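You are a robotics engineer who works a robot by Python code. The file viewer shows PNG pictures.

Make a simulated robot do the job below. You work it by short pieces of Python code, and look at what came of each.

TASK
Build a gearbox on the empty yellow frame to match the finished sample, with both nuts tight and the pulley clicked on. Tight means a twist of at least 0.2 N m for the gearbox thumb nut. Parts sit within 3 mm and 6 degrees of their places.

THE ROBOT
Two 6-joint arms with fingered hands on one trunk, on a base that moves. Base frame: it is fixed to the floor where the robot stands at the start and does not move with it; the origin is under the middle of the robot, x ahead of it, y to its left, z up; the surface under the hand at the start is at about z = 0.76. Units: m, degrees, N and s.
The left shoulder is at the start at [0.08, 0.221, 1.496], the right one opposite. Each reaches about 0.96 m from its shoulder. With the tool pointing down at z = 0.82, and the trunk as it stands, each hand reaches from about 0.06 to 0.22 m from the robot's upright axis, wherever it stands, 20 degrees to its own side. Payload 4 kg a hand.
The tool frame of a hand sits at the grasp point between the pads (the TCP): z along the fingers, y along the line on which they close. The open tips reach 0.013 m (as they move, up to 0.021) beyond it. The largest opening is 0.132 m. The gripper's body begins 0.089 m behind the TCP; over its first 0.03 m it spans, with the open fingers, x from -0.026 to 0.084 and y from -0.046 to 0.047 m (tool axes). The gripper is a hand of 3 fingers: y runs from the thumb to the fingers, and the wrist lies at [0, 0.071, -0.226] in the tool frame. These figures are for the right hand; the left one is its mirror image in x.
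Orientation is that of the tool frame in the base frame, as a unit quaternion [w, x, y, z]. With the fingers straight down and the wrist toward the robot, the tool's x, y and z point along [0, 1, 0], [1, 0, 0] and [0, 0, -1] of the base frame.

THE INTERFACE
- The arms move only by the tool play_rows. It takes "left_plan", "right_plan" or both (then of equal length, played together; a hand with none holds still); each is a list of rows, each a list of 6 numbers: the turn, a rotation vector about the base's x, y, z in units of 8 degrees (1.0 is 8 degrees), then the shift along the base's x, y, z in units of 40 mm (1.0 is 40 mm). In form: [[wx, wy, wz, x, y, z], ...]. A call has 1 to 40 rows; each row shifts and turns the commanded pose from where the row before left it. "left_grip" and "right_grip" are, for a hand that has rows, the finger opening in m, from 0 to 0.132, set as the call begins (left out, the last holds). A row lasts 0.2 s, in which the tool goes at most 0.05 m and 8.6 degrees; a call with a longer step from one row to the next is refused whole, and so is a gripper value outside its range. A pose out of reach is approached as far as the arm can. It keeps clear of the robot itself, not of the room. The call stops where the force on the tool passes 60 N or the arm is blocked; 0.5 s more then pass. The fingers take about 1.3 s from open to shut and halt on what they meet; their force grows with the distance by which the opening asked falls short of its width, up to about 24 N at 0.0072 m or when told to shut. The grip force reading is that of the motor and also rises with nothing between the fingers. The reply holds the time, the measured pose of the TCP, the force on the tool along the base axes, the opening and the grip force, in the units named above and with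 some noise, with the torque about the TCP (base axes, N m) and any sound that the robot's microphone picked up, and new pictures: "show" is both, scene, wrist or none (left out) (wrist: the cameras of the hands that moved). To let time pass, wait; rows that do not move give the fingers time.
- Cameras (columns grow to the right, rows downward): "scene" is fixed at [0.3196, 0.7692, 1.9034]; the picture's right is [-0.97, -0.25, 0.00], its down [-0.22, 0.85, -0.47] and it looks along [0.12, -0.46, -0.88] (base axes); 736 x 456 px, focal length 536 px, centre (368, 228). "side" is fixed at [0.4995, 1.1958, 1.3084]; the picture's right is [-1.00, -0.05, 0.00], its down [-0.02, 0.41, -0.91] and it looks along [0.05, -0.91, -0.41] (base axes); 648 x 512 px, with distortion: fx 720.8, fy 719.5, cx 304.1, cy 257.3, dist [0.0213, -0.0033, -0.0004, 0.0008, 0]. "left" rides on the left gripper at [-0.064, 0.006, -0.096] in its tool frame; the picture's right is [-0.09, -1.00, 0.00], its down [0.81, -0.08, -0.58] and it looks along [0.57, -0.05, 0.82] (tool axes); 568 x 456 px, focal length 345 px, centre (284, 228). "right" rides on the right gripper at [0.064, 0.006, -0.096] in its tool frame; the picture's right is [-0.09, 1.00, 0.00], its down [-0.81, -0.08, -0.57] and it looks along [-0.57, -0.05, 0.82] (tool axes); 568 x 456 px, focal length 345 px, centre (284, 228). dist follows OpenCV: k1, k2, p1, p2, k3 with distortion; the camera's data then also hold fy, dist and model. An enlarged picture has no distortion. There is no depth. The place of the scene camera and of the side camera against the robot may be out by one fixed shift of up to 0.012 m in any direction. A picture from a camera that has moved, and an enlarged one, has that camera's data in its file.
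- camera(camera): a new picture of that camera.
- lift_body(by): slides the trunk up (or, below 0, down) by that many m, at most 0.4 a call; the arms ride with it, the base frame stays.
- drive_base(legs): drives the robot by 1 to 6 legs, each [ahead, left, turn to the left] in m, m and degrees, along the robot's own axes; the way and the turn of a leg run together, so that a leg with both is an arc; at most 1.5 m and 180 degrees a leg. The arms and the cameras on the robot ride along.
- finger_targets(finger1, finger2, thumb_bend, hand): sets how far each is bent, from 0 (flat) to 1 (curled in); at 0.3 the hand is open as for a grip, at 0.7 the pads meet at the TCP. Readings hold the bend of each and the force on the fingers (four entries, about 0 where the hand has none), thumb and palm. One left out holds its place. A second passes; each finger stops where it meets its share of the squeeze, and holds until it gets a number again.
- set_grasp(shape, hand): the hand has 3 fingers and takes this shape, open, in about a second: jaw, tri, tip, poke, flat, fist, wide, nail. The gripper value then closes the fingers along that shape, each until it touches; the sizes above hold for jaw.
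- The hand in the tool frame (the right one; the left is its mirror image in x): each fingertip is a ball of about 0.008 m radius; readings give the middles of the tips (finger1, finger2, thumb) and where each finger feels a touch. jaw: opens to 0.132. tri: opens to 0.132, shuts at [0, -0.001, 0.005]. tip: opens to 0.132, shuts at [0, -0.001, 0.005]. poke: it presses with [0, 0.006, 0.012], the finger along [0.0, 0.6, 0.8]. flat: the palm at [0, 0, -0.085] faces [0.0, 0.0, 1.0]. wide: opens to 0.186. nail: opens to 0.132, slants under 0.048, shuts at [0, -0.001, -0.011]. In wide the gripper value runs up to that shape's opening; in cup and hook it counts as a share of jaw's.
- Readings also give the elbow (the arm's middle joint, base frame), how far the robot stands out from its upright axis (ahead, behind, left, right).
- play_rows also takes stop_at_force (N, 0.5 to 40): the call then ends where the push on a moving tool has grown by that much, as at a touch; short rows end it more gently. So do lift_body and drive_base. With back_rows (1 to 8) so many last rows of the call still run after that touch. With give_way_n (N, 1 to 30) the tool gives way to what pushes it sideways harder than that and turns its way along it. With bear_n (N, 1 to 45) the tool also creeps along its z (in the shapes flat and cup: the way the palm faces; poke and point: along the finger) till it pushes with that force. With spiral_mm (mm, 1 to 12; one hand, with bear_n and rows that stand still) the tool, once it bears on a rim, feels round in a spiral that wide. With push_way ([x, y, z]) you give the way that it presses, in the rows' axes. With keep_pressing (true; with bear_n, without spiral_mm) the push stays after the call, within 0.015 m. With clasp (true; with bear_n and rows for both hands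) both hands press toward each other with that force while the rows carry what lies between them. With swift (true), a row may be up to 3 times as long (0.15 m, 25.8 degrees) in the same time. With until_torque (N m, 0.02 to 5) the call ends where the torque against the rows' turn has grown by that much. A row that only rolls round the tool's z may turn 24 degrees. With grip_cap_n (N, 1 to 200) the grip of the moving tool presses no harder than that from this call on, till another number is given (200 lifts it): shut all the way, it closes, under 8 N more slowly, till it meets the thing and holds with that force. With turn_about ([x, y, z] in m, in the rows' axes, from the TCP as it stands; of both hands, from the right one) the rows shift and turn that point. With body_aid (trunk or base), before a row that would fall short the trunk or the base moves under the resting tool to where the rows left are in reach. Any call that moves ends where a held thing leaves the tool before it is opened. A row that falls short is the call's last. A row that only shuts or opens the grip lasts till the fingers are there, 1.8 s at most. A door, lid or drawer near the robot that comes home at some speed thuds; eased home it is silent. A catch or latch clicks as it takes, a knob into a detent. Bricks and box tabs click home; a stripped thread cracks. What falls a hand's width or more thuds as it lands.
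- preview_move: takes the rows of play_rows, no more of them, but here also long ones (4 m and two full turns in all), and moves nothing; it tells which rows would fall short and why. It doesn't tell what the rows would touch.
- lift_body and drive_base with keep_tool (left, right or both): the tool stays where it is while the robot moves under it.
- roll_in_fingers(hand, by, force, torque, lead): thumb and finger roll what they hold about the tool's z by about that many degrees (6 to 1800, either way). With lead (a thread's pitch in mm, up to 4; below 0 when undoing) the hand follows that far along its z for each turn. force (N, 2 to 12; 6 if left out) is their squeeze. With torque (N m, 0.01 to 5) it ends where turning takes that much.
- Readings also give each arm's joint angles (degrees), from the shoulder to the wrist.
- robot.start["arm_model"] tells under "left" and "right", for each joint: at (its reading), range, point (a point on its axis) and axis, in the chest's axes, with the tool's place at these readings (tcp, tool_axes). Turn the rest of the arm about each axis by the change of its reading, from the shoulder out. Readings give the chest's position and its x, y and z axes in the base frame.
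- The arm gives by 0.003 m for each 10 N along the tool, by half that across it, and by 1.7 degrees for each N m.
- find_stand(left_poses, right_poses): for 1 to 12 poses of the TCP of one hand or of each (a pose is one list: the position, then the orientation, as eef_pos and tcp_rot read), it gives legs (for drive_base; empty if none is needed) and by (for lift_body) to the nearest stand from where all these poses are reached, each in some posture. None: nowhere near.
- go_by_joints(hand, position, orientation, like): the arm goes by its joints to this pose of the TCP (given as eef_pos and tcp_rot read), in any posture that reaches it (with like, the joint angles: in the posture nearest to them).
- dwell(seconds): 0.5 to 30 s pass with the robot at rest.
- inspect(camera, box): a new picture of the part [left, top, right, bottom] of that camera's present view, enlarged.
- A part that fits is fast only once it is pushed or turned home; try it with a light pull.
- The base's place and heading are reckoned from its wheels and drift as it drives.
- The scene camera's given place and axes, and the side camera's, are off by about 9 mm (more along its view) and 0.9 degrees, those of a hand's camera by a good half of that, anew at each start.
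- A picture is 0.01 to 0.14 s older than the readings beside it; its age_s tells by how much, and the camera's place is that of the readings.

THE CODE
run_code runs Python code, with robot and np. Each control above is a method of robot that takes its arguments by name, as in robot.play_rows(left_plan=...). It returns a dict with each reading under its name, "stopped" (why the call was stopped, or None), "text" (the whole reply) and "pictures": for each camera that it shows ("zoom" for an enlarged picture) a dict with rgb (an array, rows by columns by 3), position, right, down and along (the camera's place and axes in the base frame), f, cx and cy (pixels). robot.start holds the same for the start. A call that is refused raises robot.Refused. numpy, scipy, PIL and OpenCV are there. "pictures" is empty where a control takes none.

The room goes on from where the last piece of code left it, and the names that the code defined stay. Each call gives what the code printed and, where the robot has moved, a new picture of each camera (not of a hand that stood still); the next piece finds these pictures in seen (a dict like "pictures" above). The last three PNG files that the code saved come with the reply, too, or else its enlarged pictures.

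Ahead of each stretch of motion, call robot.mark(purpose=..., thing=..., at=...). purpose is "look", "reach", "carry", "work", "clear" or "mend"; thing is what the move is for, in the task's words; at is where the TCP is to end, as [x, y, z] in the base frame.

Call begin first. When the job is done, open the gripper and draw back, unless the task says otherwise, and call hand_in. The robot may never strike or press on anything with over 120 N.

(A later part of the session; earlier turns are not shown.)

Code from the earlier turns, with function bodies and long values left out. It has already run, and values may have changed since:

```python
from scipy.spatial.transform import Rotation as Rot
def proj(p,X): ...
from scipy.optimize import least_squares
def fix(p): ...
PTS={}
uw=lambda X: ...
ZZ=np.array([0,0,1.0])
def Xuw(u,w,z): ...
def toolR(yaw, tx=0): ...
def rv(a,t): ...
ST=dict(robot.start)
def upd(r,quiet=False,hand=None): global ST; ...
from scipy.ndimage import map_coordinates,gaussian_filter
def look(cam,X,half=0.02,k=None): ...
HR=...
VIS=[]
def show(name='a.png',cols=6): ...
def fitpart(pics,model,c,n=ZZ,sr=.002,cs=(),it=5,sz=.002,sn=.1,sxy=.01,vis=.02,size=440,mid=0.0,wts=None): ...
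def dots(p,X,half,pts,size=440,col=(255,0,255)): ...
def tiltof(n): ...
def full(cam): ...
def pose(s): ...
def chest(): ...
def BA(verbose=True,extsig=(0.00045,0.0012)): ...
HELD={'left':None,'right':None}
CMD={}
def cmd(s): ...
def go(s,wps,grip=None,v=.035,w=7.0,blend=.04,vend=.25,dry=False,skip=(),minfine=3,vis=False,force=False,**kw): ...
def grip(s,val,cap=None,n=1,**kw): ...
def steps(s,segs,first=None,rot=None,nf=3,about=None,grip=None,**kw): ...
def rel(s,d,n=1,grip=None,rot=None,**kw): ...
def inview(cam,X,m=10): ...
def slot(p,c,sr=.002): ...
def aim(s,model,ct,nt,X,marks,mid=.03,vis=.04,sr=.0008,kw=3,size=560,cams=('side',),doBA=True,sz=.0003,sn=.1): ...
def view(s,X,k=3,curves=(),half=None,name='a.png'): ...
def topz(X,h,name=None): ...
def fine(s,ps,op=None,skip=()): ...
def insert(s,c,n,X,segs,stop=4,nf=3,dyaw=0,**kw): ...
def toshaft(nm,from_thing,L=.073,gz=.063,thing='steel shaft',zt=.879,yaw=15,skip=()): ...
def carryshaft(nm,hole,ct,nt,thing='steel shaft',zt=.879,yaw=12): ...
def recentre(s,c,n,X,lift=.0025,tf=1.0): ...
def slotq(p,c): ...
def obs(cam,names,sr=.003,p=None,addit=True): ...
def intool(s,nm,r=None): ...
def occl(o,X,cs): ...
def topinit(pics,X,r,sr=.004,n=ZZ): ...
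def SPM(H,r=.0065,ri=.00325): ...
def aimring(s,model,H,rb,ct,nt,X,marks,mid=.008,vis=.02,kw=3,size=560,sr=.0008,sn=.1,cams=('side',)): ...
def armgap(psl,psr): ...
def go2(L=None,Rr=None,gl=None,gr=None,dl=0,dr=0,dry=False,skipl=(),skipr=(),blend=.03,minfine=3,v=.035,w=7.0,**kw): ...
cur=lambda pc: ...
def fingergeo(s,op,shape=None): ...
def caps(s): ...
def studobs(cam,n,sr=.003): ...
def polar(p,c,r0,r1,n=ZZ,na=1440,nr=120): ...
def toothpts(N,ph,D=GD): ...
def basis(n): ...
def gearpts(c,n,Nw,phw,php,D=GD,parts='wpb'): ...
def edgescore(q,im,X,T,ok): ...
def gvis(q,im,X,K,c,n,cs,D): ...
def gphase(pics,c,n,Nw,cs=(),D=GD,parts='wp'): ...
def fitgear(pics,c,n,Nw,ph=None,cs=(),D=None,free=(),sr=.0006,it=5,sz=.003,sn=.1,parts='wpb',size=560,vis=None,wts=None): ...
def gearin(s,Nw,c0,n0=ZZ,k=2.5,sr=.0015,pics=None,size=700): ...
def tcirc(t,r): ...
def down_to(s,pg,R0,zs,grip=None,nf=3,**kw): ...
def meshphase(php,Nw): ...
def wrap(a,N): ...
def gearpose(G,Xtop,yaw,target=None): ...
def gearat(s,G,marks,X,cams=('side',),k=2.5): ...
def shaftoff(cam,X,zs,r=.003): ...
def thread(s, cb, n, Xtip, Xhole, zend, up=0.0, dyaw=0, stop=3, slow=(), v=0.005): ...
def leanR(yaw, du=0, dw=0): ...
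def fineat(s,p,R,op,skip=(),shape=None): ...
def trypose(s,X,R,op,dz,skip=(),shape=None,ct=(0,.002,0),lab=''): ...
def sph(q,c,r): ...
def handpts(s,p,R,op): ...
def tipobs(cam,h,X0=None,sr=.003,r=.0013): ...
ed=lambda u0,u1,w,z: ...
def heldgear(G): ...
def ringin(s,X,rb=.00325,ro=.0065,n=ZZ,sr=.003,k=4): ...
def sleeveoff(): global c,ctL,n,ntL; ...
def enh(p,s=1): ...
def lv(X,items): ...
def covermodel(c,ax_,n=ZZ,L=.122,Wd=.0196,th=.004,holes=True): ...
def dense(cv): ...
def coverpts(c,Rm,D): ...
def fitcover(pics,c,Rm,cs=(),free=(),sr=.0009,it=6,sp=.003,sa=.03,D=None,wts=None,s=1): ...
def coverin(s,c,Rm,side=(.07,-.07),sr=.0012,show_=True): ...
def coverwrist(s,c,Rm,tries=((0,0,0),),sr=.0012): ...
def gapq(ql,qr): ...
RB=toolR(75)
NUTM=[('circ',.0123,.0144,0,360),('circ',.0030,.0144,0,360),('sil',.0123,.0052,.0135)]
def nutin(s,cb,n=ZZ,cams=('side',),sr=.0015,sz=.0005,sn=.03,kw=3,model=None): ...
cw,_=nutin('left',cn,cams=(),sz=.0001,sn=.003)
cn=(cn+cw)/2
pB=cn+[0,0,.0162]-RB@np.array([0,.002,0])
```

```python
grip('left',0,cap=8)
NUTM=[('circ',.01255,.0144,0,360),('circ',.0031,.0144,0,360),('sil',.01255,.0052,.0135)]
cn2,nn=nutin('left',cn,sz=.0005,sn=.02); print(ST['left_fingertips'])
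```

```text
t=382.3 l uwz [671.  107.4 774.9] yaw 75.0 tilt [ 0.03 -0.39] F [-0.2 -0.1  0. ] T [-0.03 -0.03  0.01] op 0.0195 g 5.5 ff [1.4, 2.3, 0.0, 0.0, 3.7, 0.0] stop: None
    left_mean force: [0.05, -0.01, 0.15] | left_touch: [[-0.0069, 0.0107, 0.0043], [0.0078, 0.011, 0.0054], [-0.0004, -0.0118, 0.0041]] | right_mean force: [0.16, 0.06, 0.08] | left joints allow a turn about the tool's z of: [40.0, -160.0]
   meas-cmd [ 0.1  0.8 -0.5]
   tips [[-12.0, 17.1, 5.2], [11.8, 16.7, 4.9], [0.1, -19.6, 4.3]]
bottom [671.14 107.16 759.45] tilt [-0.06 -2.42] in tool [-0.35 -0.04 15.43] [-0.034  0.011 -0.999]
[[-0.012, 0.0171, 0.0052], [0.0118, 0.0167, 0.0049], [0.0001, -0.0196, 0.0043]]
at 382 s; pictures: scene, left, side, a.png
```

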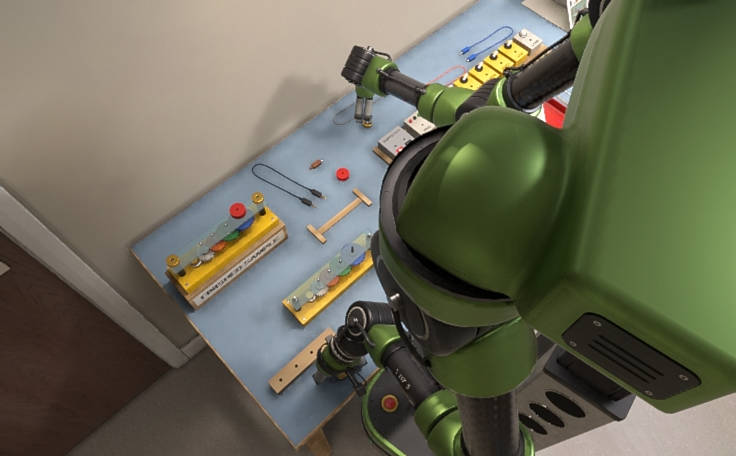

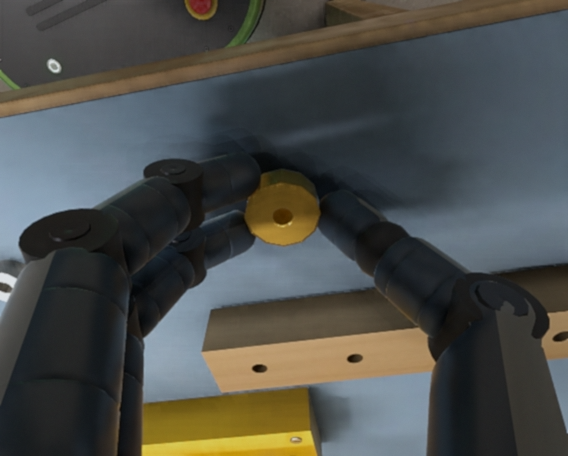

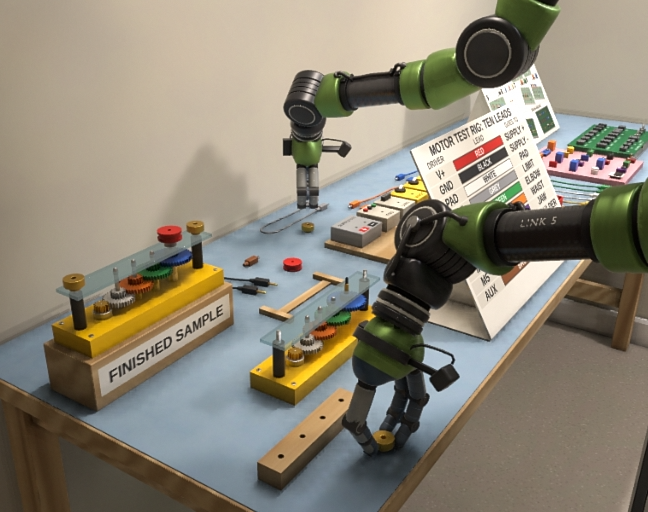

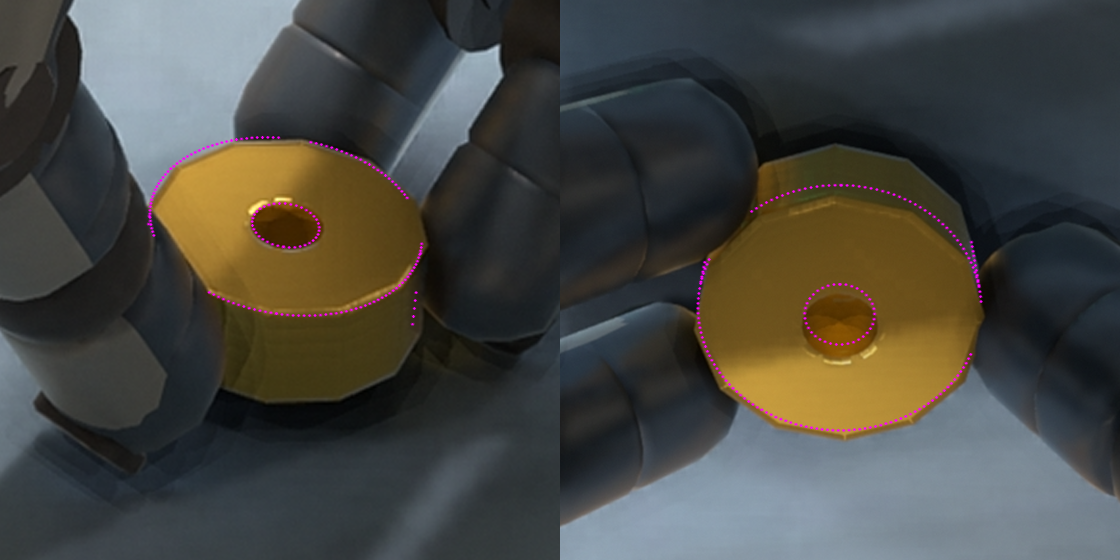

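```python
ctN=np.array([.0002,.0008,.0154]); HELD['left']=[(ctN-[0,0,.0094],.0125)]
RS=toolR(90); pS=PTS['studL']+[0,0,.005]-RS@ctN
robot.mark(purpose='carry',thing='gearbox thumb nut',at=[float(x) for x in pS-[0,0,.006]])
p,R=cmd('left')
wp=[(p+[0,0,.03],R),(Xuw(.66,.17,.875),toolR(82)),(pS+Xuw(0,-.02,.014),RS),(pS,RS)]
go('left',wp,v=.03,blend=.03,skip=('studL',),minfine=0)
p,R=pose('left'); view('left',p+R@ctN,k=2.5)
```

```text
left 10 rows; unreachable [] clear {'sign': (0.154, 9), 'sample': (0.148, 9), 'wall': (0.364, 9), 'col': (0.016, 5)} 
   q end [-19.  -9.   0. 102. -40. -98. -85.] J4min 102 J6 -99..-74 |J7|max 87
   near (mm,row): {'cover': (14, 9), 'sl1s': (19, 9), 'rack': (34, 0), 'h1s': (39, 9), 'motor': (55, 9)}
t=384.8 l uwz [649.2 272.8 871.4] yaw 90.0 tilt [0.03 0.19] F [ 0.2  0.3 -1.6] T [0.02 0.03 0.  ] op 0.0194 g 5.9 ff [2.2, 3.1, 0.1, 0.0, 4.9, 0.1] stop: None
    left_touch: [[-0.0081, 0.0117, 0.0051], [0.0081, 0.0123, 0.0053], [-0.0009, -0.0112, 0.0047]] | left joints allow a turn about the tool's z of: [80.0, -30.0]
   meas-cmd [ 0.7 -0.1  1. ]
   miss [1.3 0.6 0.2] q [-19.6, -9.5, 0.0, 102.7, -39.8, -98.8, -84.7]
at 385 s; pictures: scene, left, side, a.png
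```

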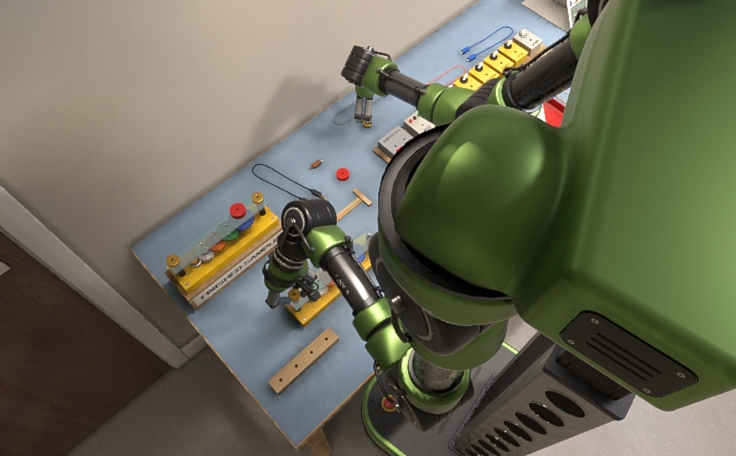

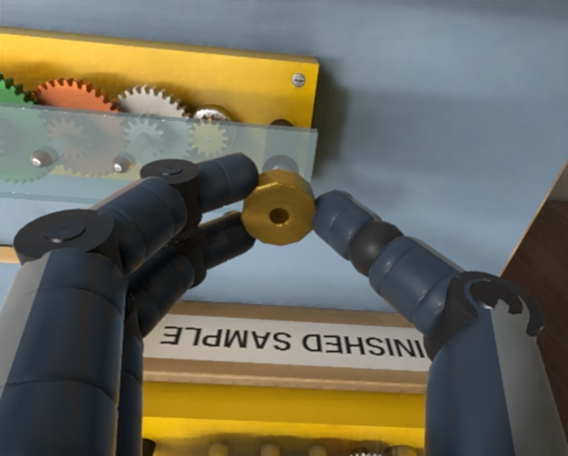

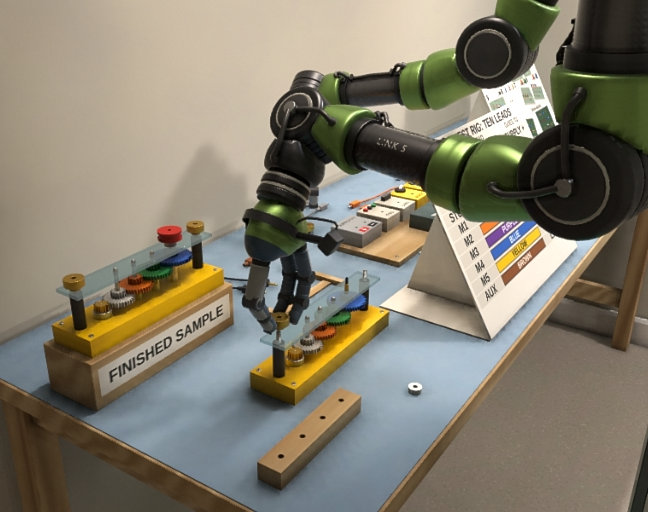

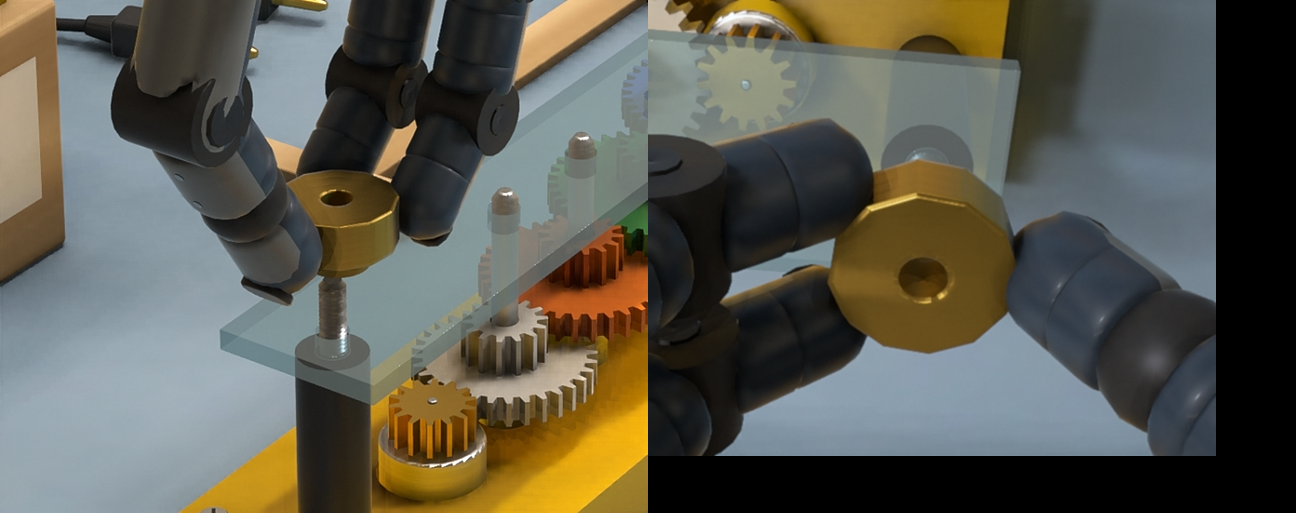

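```python
ND=dict(r=.0129,H=.0144,h0=.0044,rb=.0032)
def nutpts(c,Rm,D,o):
    X=[];T=[];V=[]; a=np.arange(13)*np.pi/6; P=np.stack([np.cos(a),np.sin(a),0*a],1)*D['r']; ol=Rm.T@(o-c)
    face=[((ol-(P[i]+P[i+1])/2)*[1,1,0])@(P[i]+P[i+1])>0 for i in range(12)]
    for i in range(12):
        t=(P[i+1]-P[i]); t/=np.linalg.norm(t)
        for f in np.linspace(.15,.85,6):
            x=P[i]+f*(P[i+1]-P[i])
            X.append(x+[0,0,D['H']-.0002]);T.append(t);V.append(1. if not face[i] else .5)
            X.append(x+[0,0,D['h0']+.0002]);T.append(t);V.append(1.*face[i])
        for z in np.linspace(D['h0']+.001,D['H']-.001,7): X.append(P[i]+[0,0,z]);T.append([0,0,1]);V.append(1.*(face[i]!=face[i-1]))
    for b in np.linspace(0,2*np.pi,30,endpoint=False): X.append([D['rb']*np.cos(b),D['rb']*np.sin(b),D['H']-.0002]);T.append([-np.sin(b),np.cos(b),0]);V.append(.7)
    return c+np.array(X)@Rm.T,np.array(T,float)@Rm.T,np.array(V)
def fitnut(pics,c,Rm,cs=(),free=(),sr=.0012,it=7,sp=.003,sz=.002,sa=.05,phase=False,quiet=False):
    D=dict(ND); c=np.array(c,float); qs=[fix(p) for p in pics]; ims=[gaussian_filter(p['rgb'].astype(float),(1,1,0)) for p in pics]; c0=c.copy(); n0=Rm[:,2].copy()
    def meas(c,Rm,D,sr):
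        data=[]
        for ii,(q,im) in enumerate(zip(qs,ims)):
            X,T,V=nutpts(c,Rm,D,q['position']); dep=(X-q['position'])@q['along']; uv=proj(q,X); H,Wd=im.shape[:2]; ok=(V>0)&(uv[:,0]>8)&(uv[:,0]<Wd-8)&(uv[:,1]>8)&(uv[:,1]<H-8); ok[ok]=~occl(q['position'],X[ok],cs); I=np.where(ok)[0]
            if len(I)<5: continue
            uv=uv[I]; tt=proj(q,X[I]+T[I]*1e-4)-uv; tt/=np.linalg.norm(tt,axis=1)[:,None]; nn=np.stack([-tt[:,1],tt[:,0]],1); ppm=q['f']/dep[I]; rng=np.maximum(sr*ppm,1.8); s_=np.linspace(-1,1,31); G=0
            for o in(-1,0,1): P=uv[None]+o*tt[None]+(s_[:,None]*rng[None])[...,None]*nn[None]-.5; G=G+np.stack([map_coordinates(im[...,j],[P[...,1],P[...,0]],order=1,mode='nearest') for j in range(3)],-1)/3
            g=np.linalg.norm(np.gradient(G,axis=0),axis=-1)/(rng/15)*(1-.5*s_**2)[:,None]; i0=g.argmax(0); i=np.clip(i0,1,29); j=np.arange(len(I)); y0,y1,y2=g[i-1,j],g[i,j],g[i+1,j]
            off=(s_[i]+np.clip(.5*(y0-y2)/(y0-2*y1+y2-1e-9),-1,1)/15)*rng; wt=np.clip(y1/8,0,1)*(i0>0)*(i0<30)*V[I]; data.append((q,I,uv+off[:,None]*nn,nn,wt,ppm,ii))
        return data
    def run(c,Rm,D,sr,it):
        for k in range(it):
            data=meas(c,Rm,D,sr); un=lambda x:(c+x[:3],Rot.from_rotvec(x[3:6]).as_matrix()@Rm,{**D,**{k_:D[k_]+v for k_,v in zip(free,x[6:])}})
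            def res(x):
                c2,R2,D2=un(x); X=nutpts(c2,R2,D2,qs[0]['position'])[0]
                return np.concatenate([((proj(q,X[I])-tg)*nn).sum(1)/ppm*wt/(sr*.2+5e-5) for q,I,tg,nn,wt,ppm,ii in data]+[(c2-c0)/[sp,sp,sz]*3,(R2[:,2]-n0)/sa*3])
            o=least_squares(res,np.zeros(6+len(free)),x_scale=[1e-3]*3+[.02]*3+[1e-4]*len(free),loss='cauchy',max_nfev=12); c,Rm,D=un(o.x); sr=max(sr*.7,.0004)
        X=nutpts(c,Rm,D,qs[0]['position'])[0]; e=[np.abs(((proj(q,X[I])-tg)*nn).sum(1)/ppm) for q,I,tg,nn,wt,ppm,ii in data]
        return sum((d[4]*np.exp(-(x/.00012)**2)).sum() for d,x in zip(data,e)),c,Rm,D,data,e
    sc,c,Rm,D,data,e=max([run(c,Rm@rv(ZZ,np.radians(a)),D,sr,it) for a in((0,10,20) if phase else (0,))],key=lambda t:t[0])
    X=nutpts(c,Rm,D,qs[0]['position'])[0]
    for q,I,tg,nn,wt,ppm,ii in data: VIS.append(dots(pics[ii],c+.008*Rm[:,2],.024,X[I][wt>.1],560))
    if not quiet: print('nut bottom',(uw(c)*1e3).round(2),'tilt',tiltof(Rm[:,2]),'phase %.1f'%(np.degrees(np.arctan2(Rm[1,0],Rm[0,0]))%30),[round(float(np.median(x))*1e3,2) for x in e],round(sc),{k_:round(D[k_]*1e3,2) for k_ in free})
    return c,Rm,D
def nutin(s,cb,Rn=None,cams=('side',),kw=3,**k):
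    p,R=pose(s); ph=Rn is None; Rn=np.eye(3) if ph else Rn; k.setdefault('phase',ph); pics=[look(cm,cb+.009*ZZ,k=6) for cm in cams]+[look(s,cb+.009*ZZ,k=kw)]
    c,Rn,D=fitnut(pics,cb,Rn,cs=[(a_,b_,r-.0002) for a_,b_,r in caps(s)],**k); show(cols=3); print('   in tool',(R.T@(c-p)*1e3).round(2),(R.T@Rn[:,2]).round(3)); return c,Rn
obs('left',['scFL'],.003); show('b.png'); BA(verbose=False)
p,R=pose('left'); cn,Rn=nutin('left',p+R@(ctN+[0,.0012,0]),free=('r','rb','h0'))
print((uw(cn-PTS['studL'])*1e3).round(2))
```

```text
left scFL off [0.06 1.32] r 2.60 0 1 
nut bottom [647.64 271.76 855.65] tilt [-0.5   0.47] phase 6.8 [0.06, 0.03] 119 {'r': np.float64(12.91), 'rb': np.float64(3.3), 'h0': np.float64(3.89)}
   in tool [-0.78  1.93 14.85] [ 0.004  0.008 -1.   ]
[-0.04 -1.32  5.68]
at 385 s; pictures: b.png, a.png
```

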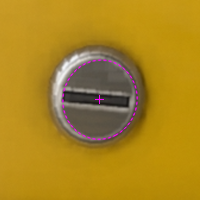

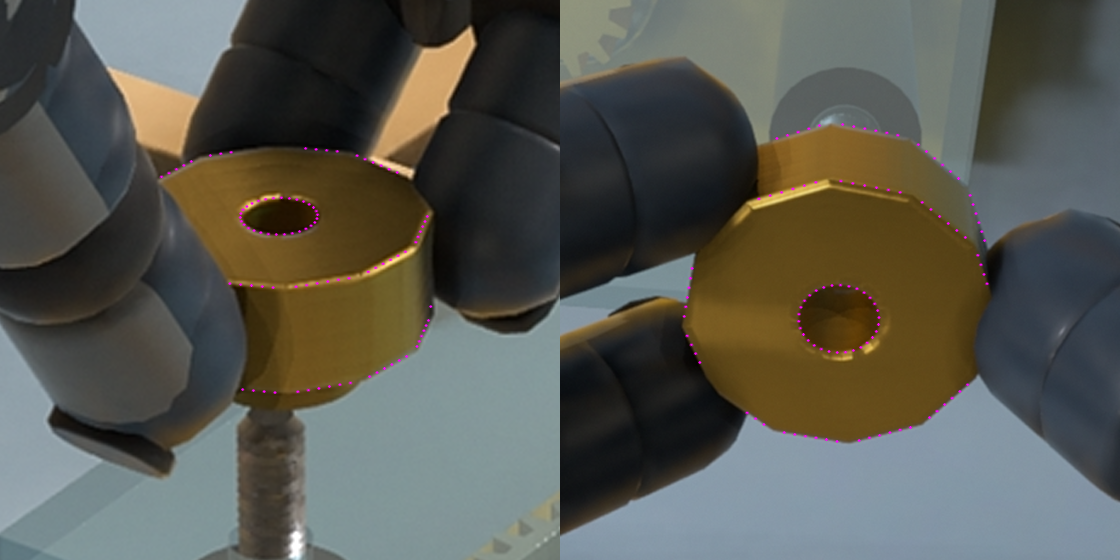

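```python
ND.update(r=.0129,rb=.0033,h0=.004)
insert('left',cn,Rn[:,2],PTS['studL'],[(-3.5,3),(-6.5,6)],stop=2.5,nf=3)
p,R=pose('left'); cn,Rn=nutin('left',p+R@np.array([-.0005,.0019,.0149]),Rn); print((uw(cn-PTS['studL'])*1e3).round(2))
```

```text
t=387.2 l uwz [648.9 275.  859.3] yaw 89.9 tilt [ 0.15 -0.21] F [ 0.7 -0.9 -0.3] T [-0.02  0.01 -0.03] op 0.0197 g 6.0 ff [2.5, 2.8, 0.0, 0.0, 5.2, 0.0] stop: None
    left_touch: [[-0.008, 0.0117, 0.0046], [0.0074, 0.0116, 0.0049], [-0.0007, -0.0108, 0.004]] | left joints allow a turn about the tool's z of: [80.0, -30.0]
   meas-cmd [ 0.2  1.  -1.4]
   part end vs place [-1.   1.4 -5.1]
nut bottom [646.9  275.   844.09] tilt [-0.76 -0.72] phase 7.4 [0.12, 0.07] 87 {}
   in tool [-0.23  1.75 15.58] [-0.01   0.018 -1.   ]
[-0.78  1.91 -5.88]
at 387 s; pictures: scene, left, side, a.png
```

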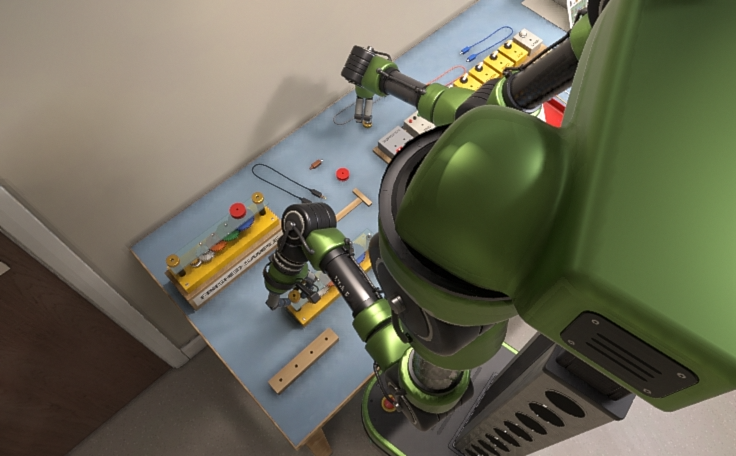

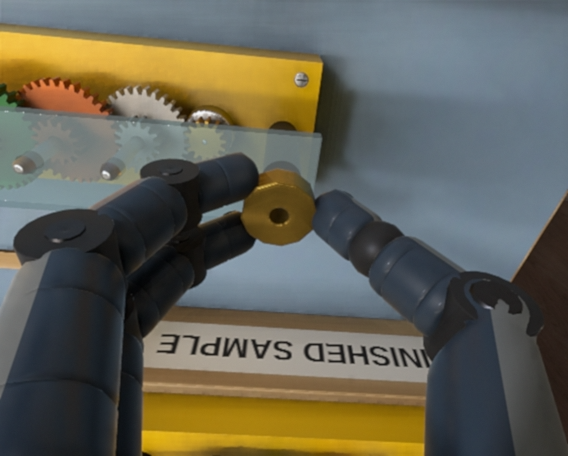

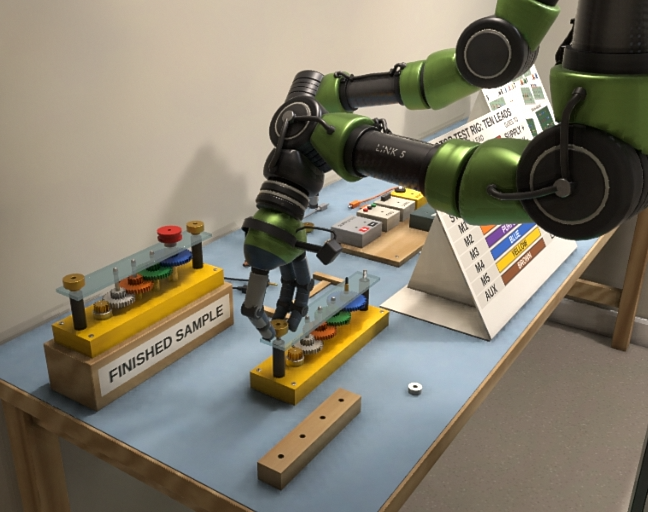

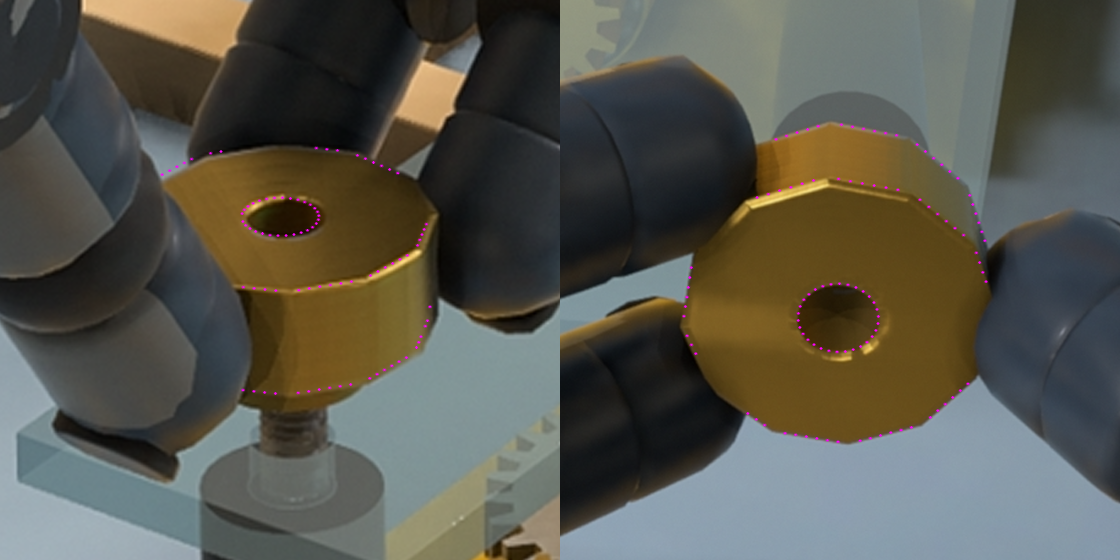

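```python
steps('left',[(-6,6)],first=(.4,-.7),nf=2,stop_at_force=2.5)
p,R=pose('left'); obs('left',['scFL'],.003); show('b.png'); BA(verbose=False); cn,Rn=nutin('left',p+R@np.array([-.0005,.0019,.0149]),Rn); print((uw(cn-PTS['studL'])*1e3).round(2))
```

```text
t=388.8 l uwz [648.9 273.5 857.7] yaw 89.9 tilt [ 0.41 -0.16] F [-0.1  1.9  0.1] T [-0.01  0.01  0.05] op 0.0191 g 7.8 ff [3.0, 4.2, 0.0, 0.1, 6.2, 0.0] stop: stopped in row 6 (left hand): the force on the tool changed by as much as was asked; the commanded pose now lies on the row's line, as far along as the tool got
    left_touch: [[-0.0082, 0.0118, 0.0046], [0.0084, 0.0127, 0.005], [-0.0005, -0.0111, 0.0038]] | left joints allow a turn about the tool's z of: [80.0, -30.0] | stopped in row 6 (left hand): the force on the tool changed by as much as was asked; the commanded pose now lies on the row's line, as far along as the tool got
left scFL off [ 0.18 -0.14] r 2.60 0 1 
nut bottom [647.66 273.16 842.61] tilt [-0.11 -0.25] phase 6.9 [0.04, 0.04] 118 {}
   in tool [-0.47  1.85 15.13] [-0.002  0.008 -1.   ]
[-0.    0.08 -7.36]
at 389 s; pictures: scene, side, b.png, a.png
```

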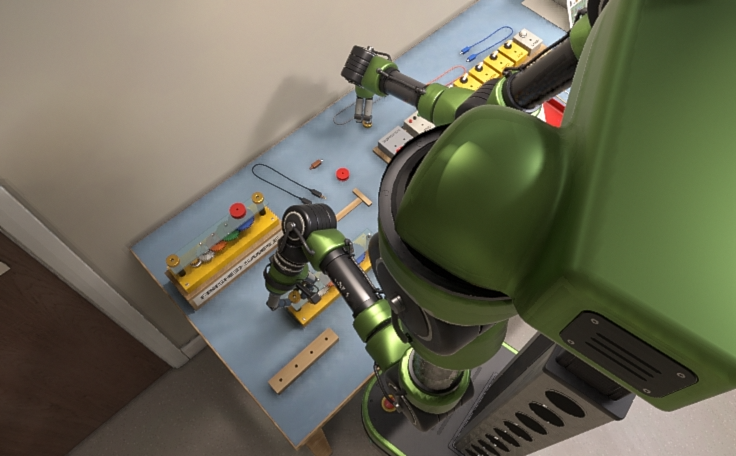

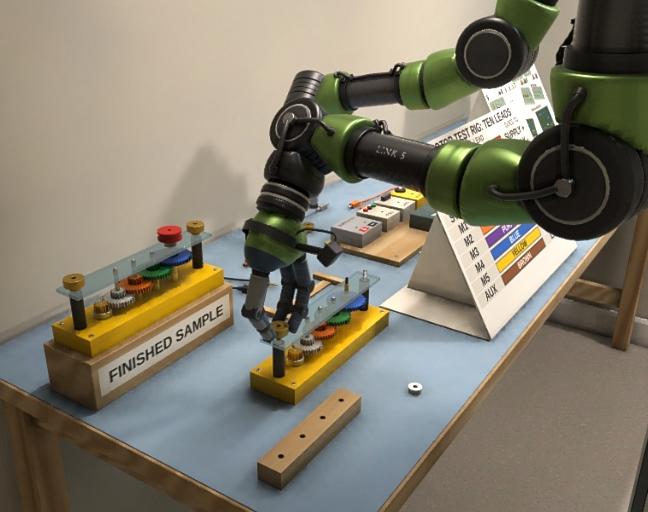

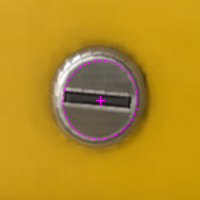

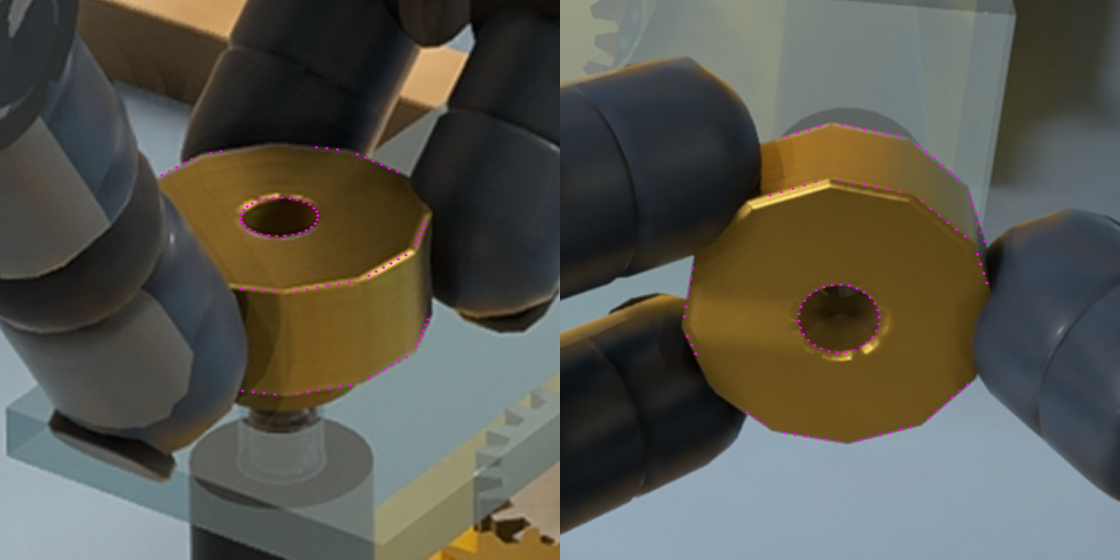

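```python
robot.mark(purpose='work',thing='gearbox thumb nut',at=[float(x) for x in pose('left')[0]-[0,0,.005]])
t0=ST['clock']; r=upd(robot.roll_in_fingers(hand='left',by=180,lead=1.0,torque=.25),hand='left'); CMD.pop('left',None); print(r['text'][:1500])
full('left'); obs('left',['scFL'],.003); VIS.clear(); BA(verbose=False); cn,Rn=nutin('left',cn); print((uw(cn-PTS['studL'])*1e3).round(2))
```

```text
t=410.6 l uwz [645.7 271.1 857.4] yaw 29.9 tilt [ 0.47 -0.14] F [-0.2 -0.2 -0.4] T [ 0.   -0.04 -0.03] op 0.0264 g 0.1 ff [0.0, 0.1, 0.0, 0.1, 0.0, 0.0] stop: None
    left_mean force: [0.16, -0.04, 0.06] | right_mean force: [0.13, -0.1, -0.07] | fingers rolled: 180.0 | strokes: 3
clock: 410.6
left_eef_pos: [0.5681, 0.4158, 0.8574]
left_tcp_rot: [-0.004, -0.701, 0.714, -0.002]
left_force: [-0.3, -0.1, -0.4]
left_mean force: [0.16, -0.04, 0.06]
left_ft_torque: [-0.03, 0.02, -0.03]
left_opening: 0.0264
left_grip_force: 0.1
left_shape: tip
left_bend: [0.62, 0.62, 0.62]
left_finger forces: [0.0, 0.1, 0.0, 0.1, 0.0, 0.0]
left_fingertips: [[-0.012, 0.0214, 0.0059], [0.012, 0.0202, 0.0053], [-0.0004, -0.0232, 0.0038]]
left_joint angles: [-14.0, -19.4, 0.0, 108.7, -25.0, -57.1, -138.1]
left_elbow: [0.2226, 0.6191, 1.1273]
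right_eef_pos: [0.5664, -0.1407, 0.815]
right_tcp_rot: [-0.002, -0.046, 0.999, 0.001]
right_force: [-0.7, 0.0, -0.5]
right_mean force: [0.13, -0.1, -0.07]
right_ft_torque: [0.02, 0.03, -0.01]
right_opening: 0.0344
right_grip_force: 0.0
right_shape: nail
right_bend: [0.64, 0.64, 0.48]
right_finger forces: [0.1, 0.0, 0.1, 0.0, 0.0, 0.1]
right_fingertips: [[0.0118, 0.0252, -0.0102], [-0.012, 0.0253, -0.0096], [0.0003, -0.0264, -0.0125]]
right_joint angles: [6.4, 18.6, 0.0, 59.7, -38.4, -60.3, -108.7]
right_elbow: [0.2704, 0.0838, 1.1507]
trunk travel left (down, up): [-0.745, 0.095]
robot x, y, heading: [0.1342, 0.3894, -21.2]
stands out: [0.637, 0.29, 0.307, 0.414]
chest position: [0.1389, 0.3868, 1.4923]
chest axes: [[0.9322, -0.3619, -0.0018], [0.3619, 0.9322, 0.0002], [0.0016, -0.0008, 1.0]]
fingers rolled: 180.0
strokes: 3
left scFL off [-1.05 -0.59] r 2.60 0 1 
scFL DROPPED
nut bottom [646.15 273.98 841.11] tilt [ 0.36 -0.29] phase 14.4 [0.03, 0.22] 128 {}
   in tool [ 0.95 -1.53 16.24] [-0.     0.003 -1.   ]
[-1.52  0.9  -8.86]
at 411 s; pictures: scene, left, side, a.png
```

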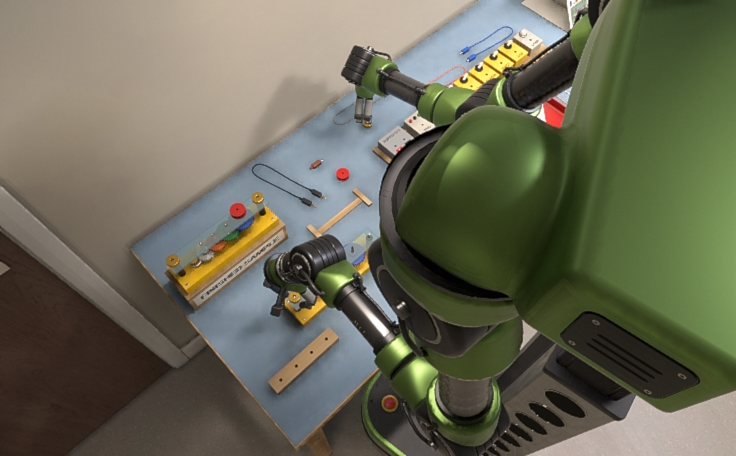

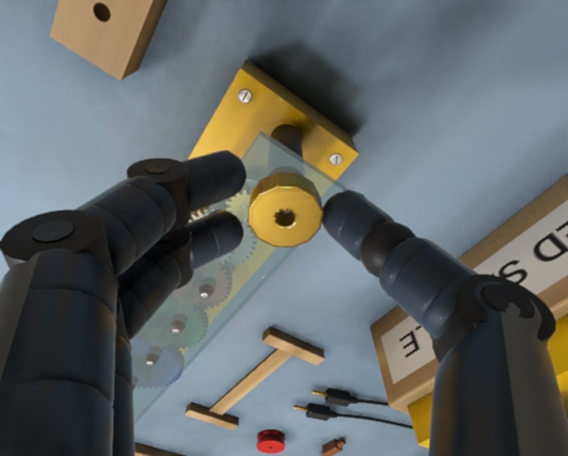

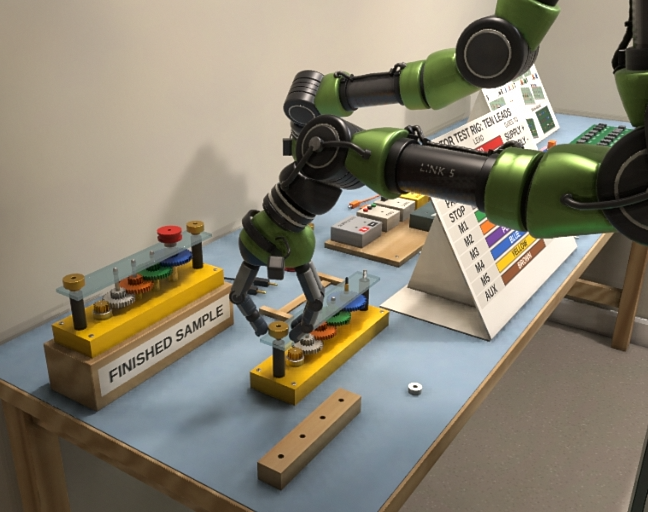

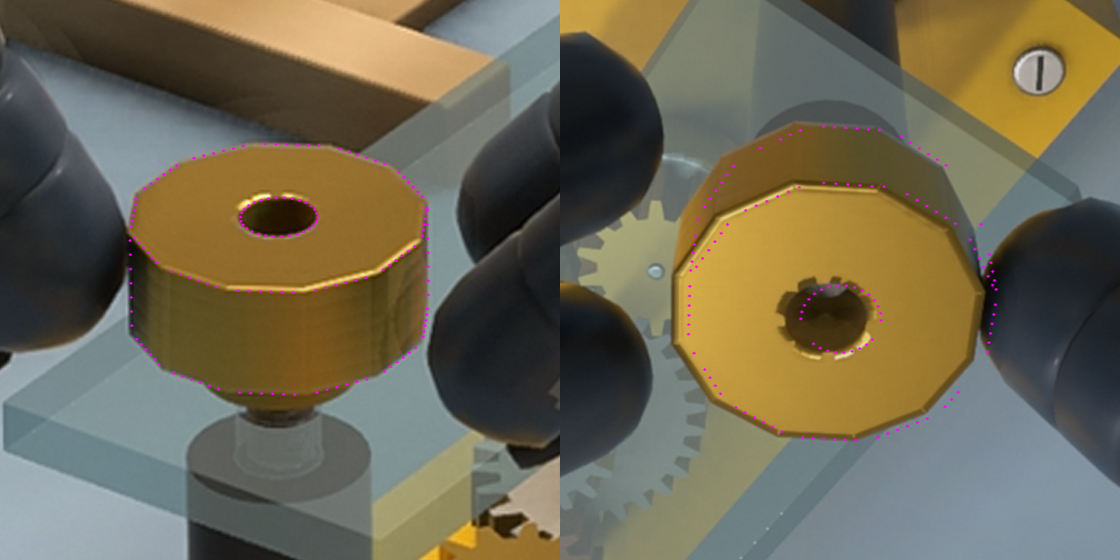

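```python
def nutz(st,z,cs=None,Rn=None,show_=True,cam='side'):
    X=PTS[st]*[1,1,0]+[0,0,z]; pics=[look(cam,X+.009*ZZ,k=6)]; cs=[(a_,b_,r) for s in('left','right') for a_,b_,r in caps(s)] if cs is None else cs
    c,Rn,_=fitnut(pics,X,np.eye(3) if Rn is None else Rn,cs=cs,sp=.0001,sz=.01,sa=.01,phase=Rn is None,sr=.001)
    if show_: show(cols=3)
    return c,Rn
cn,Rn=nutz('studL',.842)
ch,ca=chest()
for dz in(0,.09):
  for s,st in(('left','studL'),('left','studR'),('right','studR')):
    print(dz,s,st)
    for yaw in (range(-200,1,15) if st=='studR' else range(0,260,20)):
        trypose(s,PTS[st]*[1,1,0]+[0,0,.850],toolR(yaw),.028,dz,skip=(st,'sl1s','sl2s','cover','blueW','blueP'),shape='tip',ct=(0,.001,.005),lab='  %4d'%yaw)
```

```text
nut bottom [647.65 273.06 842.05] tilt [-0.04 -0.18] phase 14.1 [0.04] 100 {}
0 left studL
     0 X J4 108 J6 -49 J7 -172 {'col': -5} {'motor': 41, 'h1s': 46, 'motorB': 49}
    20  J4 108 J6 -52 J7 -153 {'col': 2} {'h1s': 38, 'motor': 41, 'whiteP': 48}
    40  J4 106 J6 -62 J7 -127 {'col': 12} {'h1s': 29, 'motor': 39, 'whiteP': 44}
    60  J4 104 J6 -76 J7 -107 {'col': 22} {'h1s': 23, 'motor': 39, 'whiteP': 42}
    80  J4 101 J6 -90 J7 -91 {'col': 35} {'h1s': 25, 'motor': 39, 'whiteP': 43}
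   100  J4 97 J6 -102 J7 -76 {} {'h1s': 25, 'motor': 39, 'whiteP': 43}
   120  J4 94 J6 -113 J7 -61 {} {'h1s': 23, 'motor': 39, 'whiteP': 42}
   140 X J4 92 J6 -115 J7 -44 {} {'h1s': 29, 'motor': 39, 'whiteP': 43}
   160 X J4 90 J6 -115 J7 -25 {} {'h1s': 38, 'motor': 41, 'whiteP': 48}
   180 X J4 90 J6 -115 J7 -4 {} {'motor': 41, 'h1s': 46, 'motorB': 49}
   200 X J4 90 J6 -115 J7 17 {} {'motor': 41, 'motorB': 49, 'h1s': 50}
   220 X J4 91 J6 -115 J7 37 {} {'h1s': 40, 'motor': 41, 'motorB': 49}
   240 X J4 93 J6 -115 J7 55 {} {'h1s': 31, 'motor': 40, 'whiteP': 46}
0 left studR
  -200 X J4 79 J6 -115 J7 13 {'sign': 15} {'sign': 25, 'h4s': 36, 'spXs': 44}
  -185 X J4 80 J6 -115 J7 28 {'sign': 20} {'sign': 32, 'h4s': 36, 'spXs': 44}
  -170 X J4 81 J6 -115 J7 42 {'sign': 25} {'h4s': 29, 'sign': 34, 'spXs': 40}
  -155  J4 83 J6 -114 J7 56 {'sign': 29} {'h4s': 22, 'sign': 33, 'spXs': 36}
  -140  J4 86 J6 -107 J7 68 {'sign': 29} {'h4s': 13, 'sign': 32, 'spXs': 33}
  -125  J4 89 J6 -99 J7 80 {'sign': 29} {'h4s': 5, 'sign': 27, 'spXs': 31}
  -110  J4 92 J6 -89 J7 91 {'sign': 29} {'h4s': 3, 'sign': 22, 'spXs': 32}
   -95  J4 95 J6 -80 J7 103 {'sign': 29} {'h4s': 6, 'sign': 20, 'spXs': 33}
   -80  J4 98 J6 -70 J7 117 {'sign': 29, 'col': 48} {'h4s': 5, 'sign': 21, 'spXs': 33}
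   -65  J4 100 J6 -61 J7 133 {'sign': 29, 'col': 43} {'h4s': 3, 'sign': 25, 'spXs': 31}
   -50  J4 101 J6 -54 J7 152 {'sign': 30, 'col': 41} {'h4s': 7, 'sign': 27, 'spXs': 32}
   -35 X J4 102 J6 -50 J7 -172 {'sign': 26, 'col': 43} {'h4s': 16, 'sign': 26, 'spXs': 34}
   -20  J4 101 J6 -52 J7 -161 {'sign': 27, 'col': 45} {'h4s': 25, 'sign': 29, 'spXs': 37}
    -5  J4 100 J6 -57 J7 -140 {'sign': 22, 'col': 47} {'sign': 22, 'h4s': 31, 'spXs': 41}
0 right studR
  -200  J4 91 J6 -112 J7 62 {'sign': 27} {'sign': 29, 'h4s': 36, 'spXs': 46}
  -185 X J4 89 J6 -115 J7 49 {'sign': 32} {'sign': 34, 'h4s': 36, 'spXs': 45}
  -170 X J4 87 J6 -115 J7 35 {'sign': 36} {'h4s': 29, 'sign': 36, 'spXs': 40}
  -155 X J4 86 J6 -115 J7 20 {'sign': 40} {'h4s': 22, 'sign': 33, 'spXs': 36}
  -140 X J4 86 J6 -115 J7 5 {'sign': 43} {'h4s': 13, 'sign': 32, 'spXs': 33}
  -125 X J4 86 J6 -115 J7 -12 {'sign': 46} {'h4s': 5, 'sign': 27, 'spXs': 31}
  -110 X J4 87 J6 -115 J7 -27 {'sign': 48} {'h4s': 3, 'sign': 22, 'spXs': 32}
   -95 X J4 88 J6 -115 J7 -42 {'sign': 45} {'h4s': 6, 'sign': 20, 'spXs': 33}
   -80 X J4 90 J6 -115 J7 -55 {'sign': 29} {'h4s': 5, 'sign': 21, 'spXs': 33}
   -65  J4 92 J6 -109 J7 -67 {'sign': 10} {'h4s': 3, 'sign': 17, 'spXs': 31}
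   -50  J4 95 J6 -100 J7 -78 {'sign': -3} {'sign': 1, 'h4s': 7, 'spXs': 32}
   -35  J4 97 J6 -91 J7 -90 {'sign': 0} {'sign': 2, 'h4s': 16, 'spXs': 34}
   -20  J4 100 J6 -81 J7 -101 {'sign': 13, 'col': 50} {'sign': 16, 'h4s': 25, 'spXs': 37}
    -5  J4 102 J6 -71 J7 -115 {'sign': 18, 'col': 49} {'sign': 22, 'h4s': 31, 'spXs': 41}
0.09 left studL
     0 X J4 90 J6 -34 J7 -172 {'col': 8} {'motor': 41, 'h1s': 46, 'motorB': 49}
    20  J4 90 J6 -38 J7 -146 {'col': 12} {'h1s': 38, 'motor': 41, 'whiteP': 48}
    40  J4 88 J6 -50 J7 -117 {'col': 22} {'h1s': 29, 'motor': 39, 'whiteP': 44}
    60  J4 86 J6 -64 J7 -97 {'col': 34} {'h1s': 23, 'motor': 39, 'whiteP': 42}
    80  J4 82 J6 -78 J7 -81 {'col': 49} {'h1s': 25, 'motor': 39, 'whiteP': 43}
   100  J4 79 J6 -90 J7 -66 {} {'h1s': 25, 'motor': 39, 'whiteP': 43}
   120  J4 75 J6 -100 J7 -52 {} {'h1s': 23, 'motor': 39, 'whiteP': 42}
   140  J4 72 J6 -107 J7 -36 {} {'h1s': 29, 'motor': 39, 'whiteP': 43}
   160  J4 70 J6 -112 J7 -20 {} {'h1s': 38, 'motor': 41, 'whiteP': 48}
   180  J4 69 J6 -114 J7 -3 {} {'motor': 41, 'h1s': 46, 'motorB': 49}
   200  J4 69 J6 -113 J7 14 {} {'motor': 41, 'motorB': 49, 'h1s': 50}
   220  J4 71 J6 -109 J7 31 {} {'h1s': 40, 'motor': 41, 'motorB': 49}
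   240  J4 74 J6 -103 J7 46 {} {'h1s': 31, 'motor': 40, 'whiteP': 46}
0.09 left studR
  -200  J4 56 J6 -110 J7 10 {'sign': 19} {'sign': 25, 'h4s': 36, 'spXs': 44}
  -185  J4 57 J6 -108 J7 23 {'sign': 18} {'sign': 32, 'h4s': 36, 'spXs': 44}
  -170  J4 59 J6 -105 J7 35 {'sign': 20} {'h4s': 29, 'sign': 34, 'spXs': 40}
  -155  J4 62 J6 -100 J7 47 {'sign': 29} {'h4s': 22, 'sign': 33, 'spXs': 36}
  -140  J4 66 J6 -94 J7 58 {'sign': 29} {'h4s': 13, 'sign': 32, 'spXs': 33}
  -125  J4 69 J6 -86 J7 69 {'sign': 29} {'h4s': 5, 'sign': 27, 'spXs': 31}
  -110  J4 73 J6 -77 J7 81 {'sign': 29} {'h4s': 3, 'sign': 22, 'spXs': 32}
   -95  J4 76 J6 -68 J7 93 {'sign': 29} {'h4s': 6, 'sign': 20, 'spXs': 33}
   -80  J4 79 J6 -58 J7 106 {'sign': 29} {'h4s': 5, 'sign': 21, 'spXs': 33}
   -65  J4 81 J6 -48 J7 123 {'sign': 29} {'h4s': 3, 'sign': 25, 'spXs': 31}
   -50  J4 82 J6 -39 J7 145 {'sign': 30, 'col': 48} {'h4s': 7, 'sign': 27, 'spXs': 32}
   -35 X J4 83 J6 -35 J7 -172 {'sign': 26, 'col': 47} {'h4s': 16, 'sign': 26, 'spXs': 34}
   -20  J4 83 J6 -37 J7 -156 {'sign': 27, 'col': 47} {'h4s': 25, 'sign': 29, 'spXs': 37}
    -5  J4 82 J6 -44 J7 -131 {'sign': 22, 'col': 49} {'sign': 22, 'h4s': 31, 'spXs': 41}
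0.09 right studR
  -200  J4 71 J6 -99 J7 53 {'sign': 29} {'sign': 29, 'h4s': 36, 'spXs': 46}
  -185  J4 69 J6 -105 J7 41 {'sign': 29} {'sign': 34, 'h4s': 36, 'spXs': 45}
  -170  J4 66 J6 -109 J7 29 {'sign': 29} {'h4s': 29, 'sign': 36, 'spXs': 40}
  -155  J4 65 J6 -112 J7 17 {'sign': 29} {'h4s': 22, 'sign': 33, 'spXs': 36}
  -140  J4 64 J6 -113 J7 4 {'sign': 29} {'h4s': 13, 'sign': 32, 'spXs': 33}
  -125  J4 64 J6 -113 J7 -9 {'sign': 29} {'h4s': 5, 'sign': 27, 'spXs': 31}
  -110  J4 65 J6 -111 J7 -22 {'sign': 29} {'h4s': 3, 'sign': 22, 'spXs': 32}
   -95  J4 67 J6 -107 J7 -34 {'sign': 29} {'h4s': 6, 'sign': 20, 'spXs': 33}
   -80  J4 70 J6 -102 J7 -46 {'sign': 28} {'h4s': 5, 'sign': 21, 'spXs': 33}
   -65  J4 73 J6 -96 J7 -57 {'sign': 10} {'h4s': 3, 'sign': 17, 'spXs': 31}
   -50  J4 76 J6 -88 J7 -69 {'sign': -3} {'sign': 1, 'h4s': 7, 'spXs': 32}
   -35  J4 79 J6 -79 J7 -80 {'sign': 0} {'sign': 2, 'h4s': 16, 'spXs': 34}
   -20  J4 82 J6 -70 J7 -91 {'sign': 13} {'sign': 16, 'h4s': 25, 'spXs': 37}
    -5  J4 84 J6 -59 J7 -104 {'sign': 18, 'col': 49} {'sign': 22, 'h4s': 31, 'spXs': 41}
at 411 s; pictures: a.png
```

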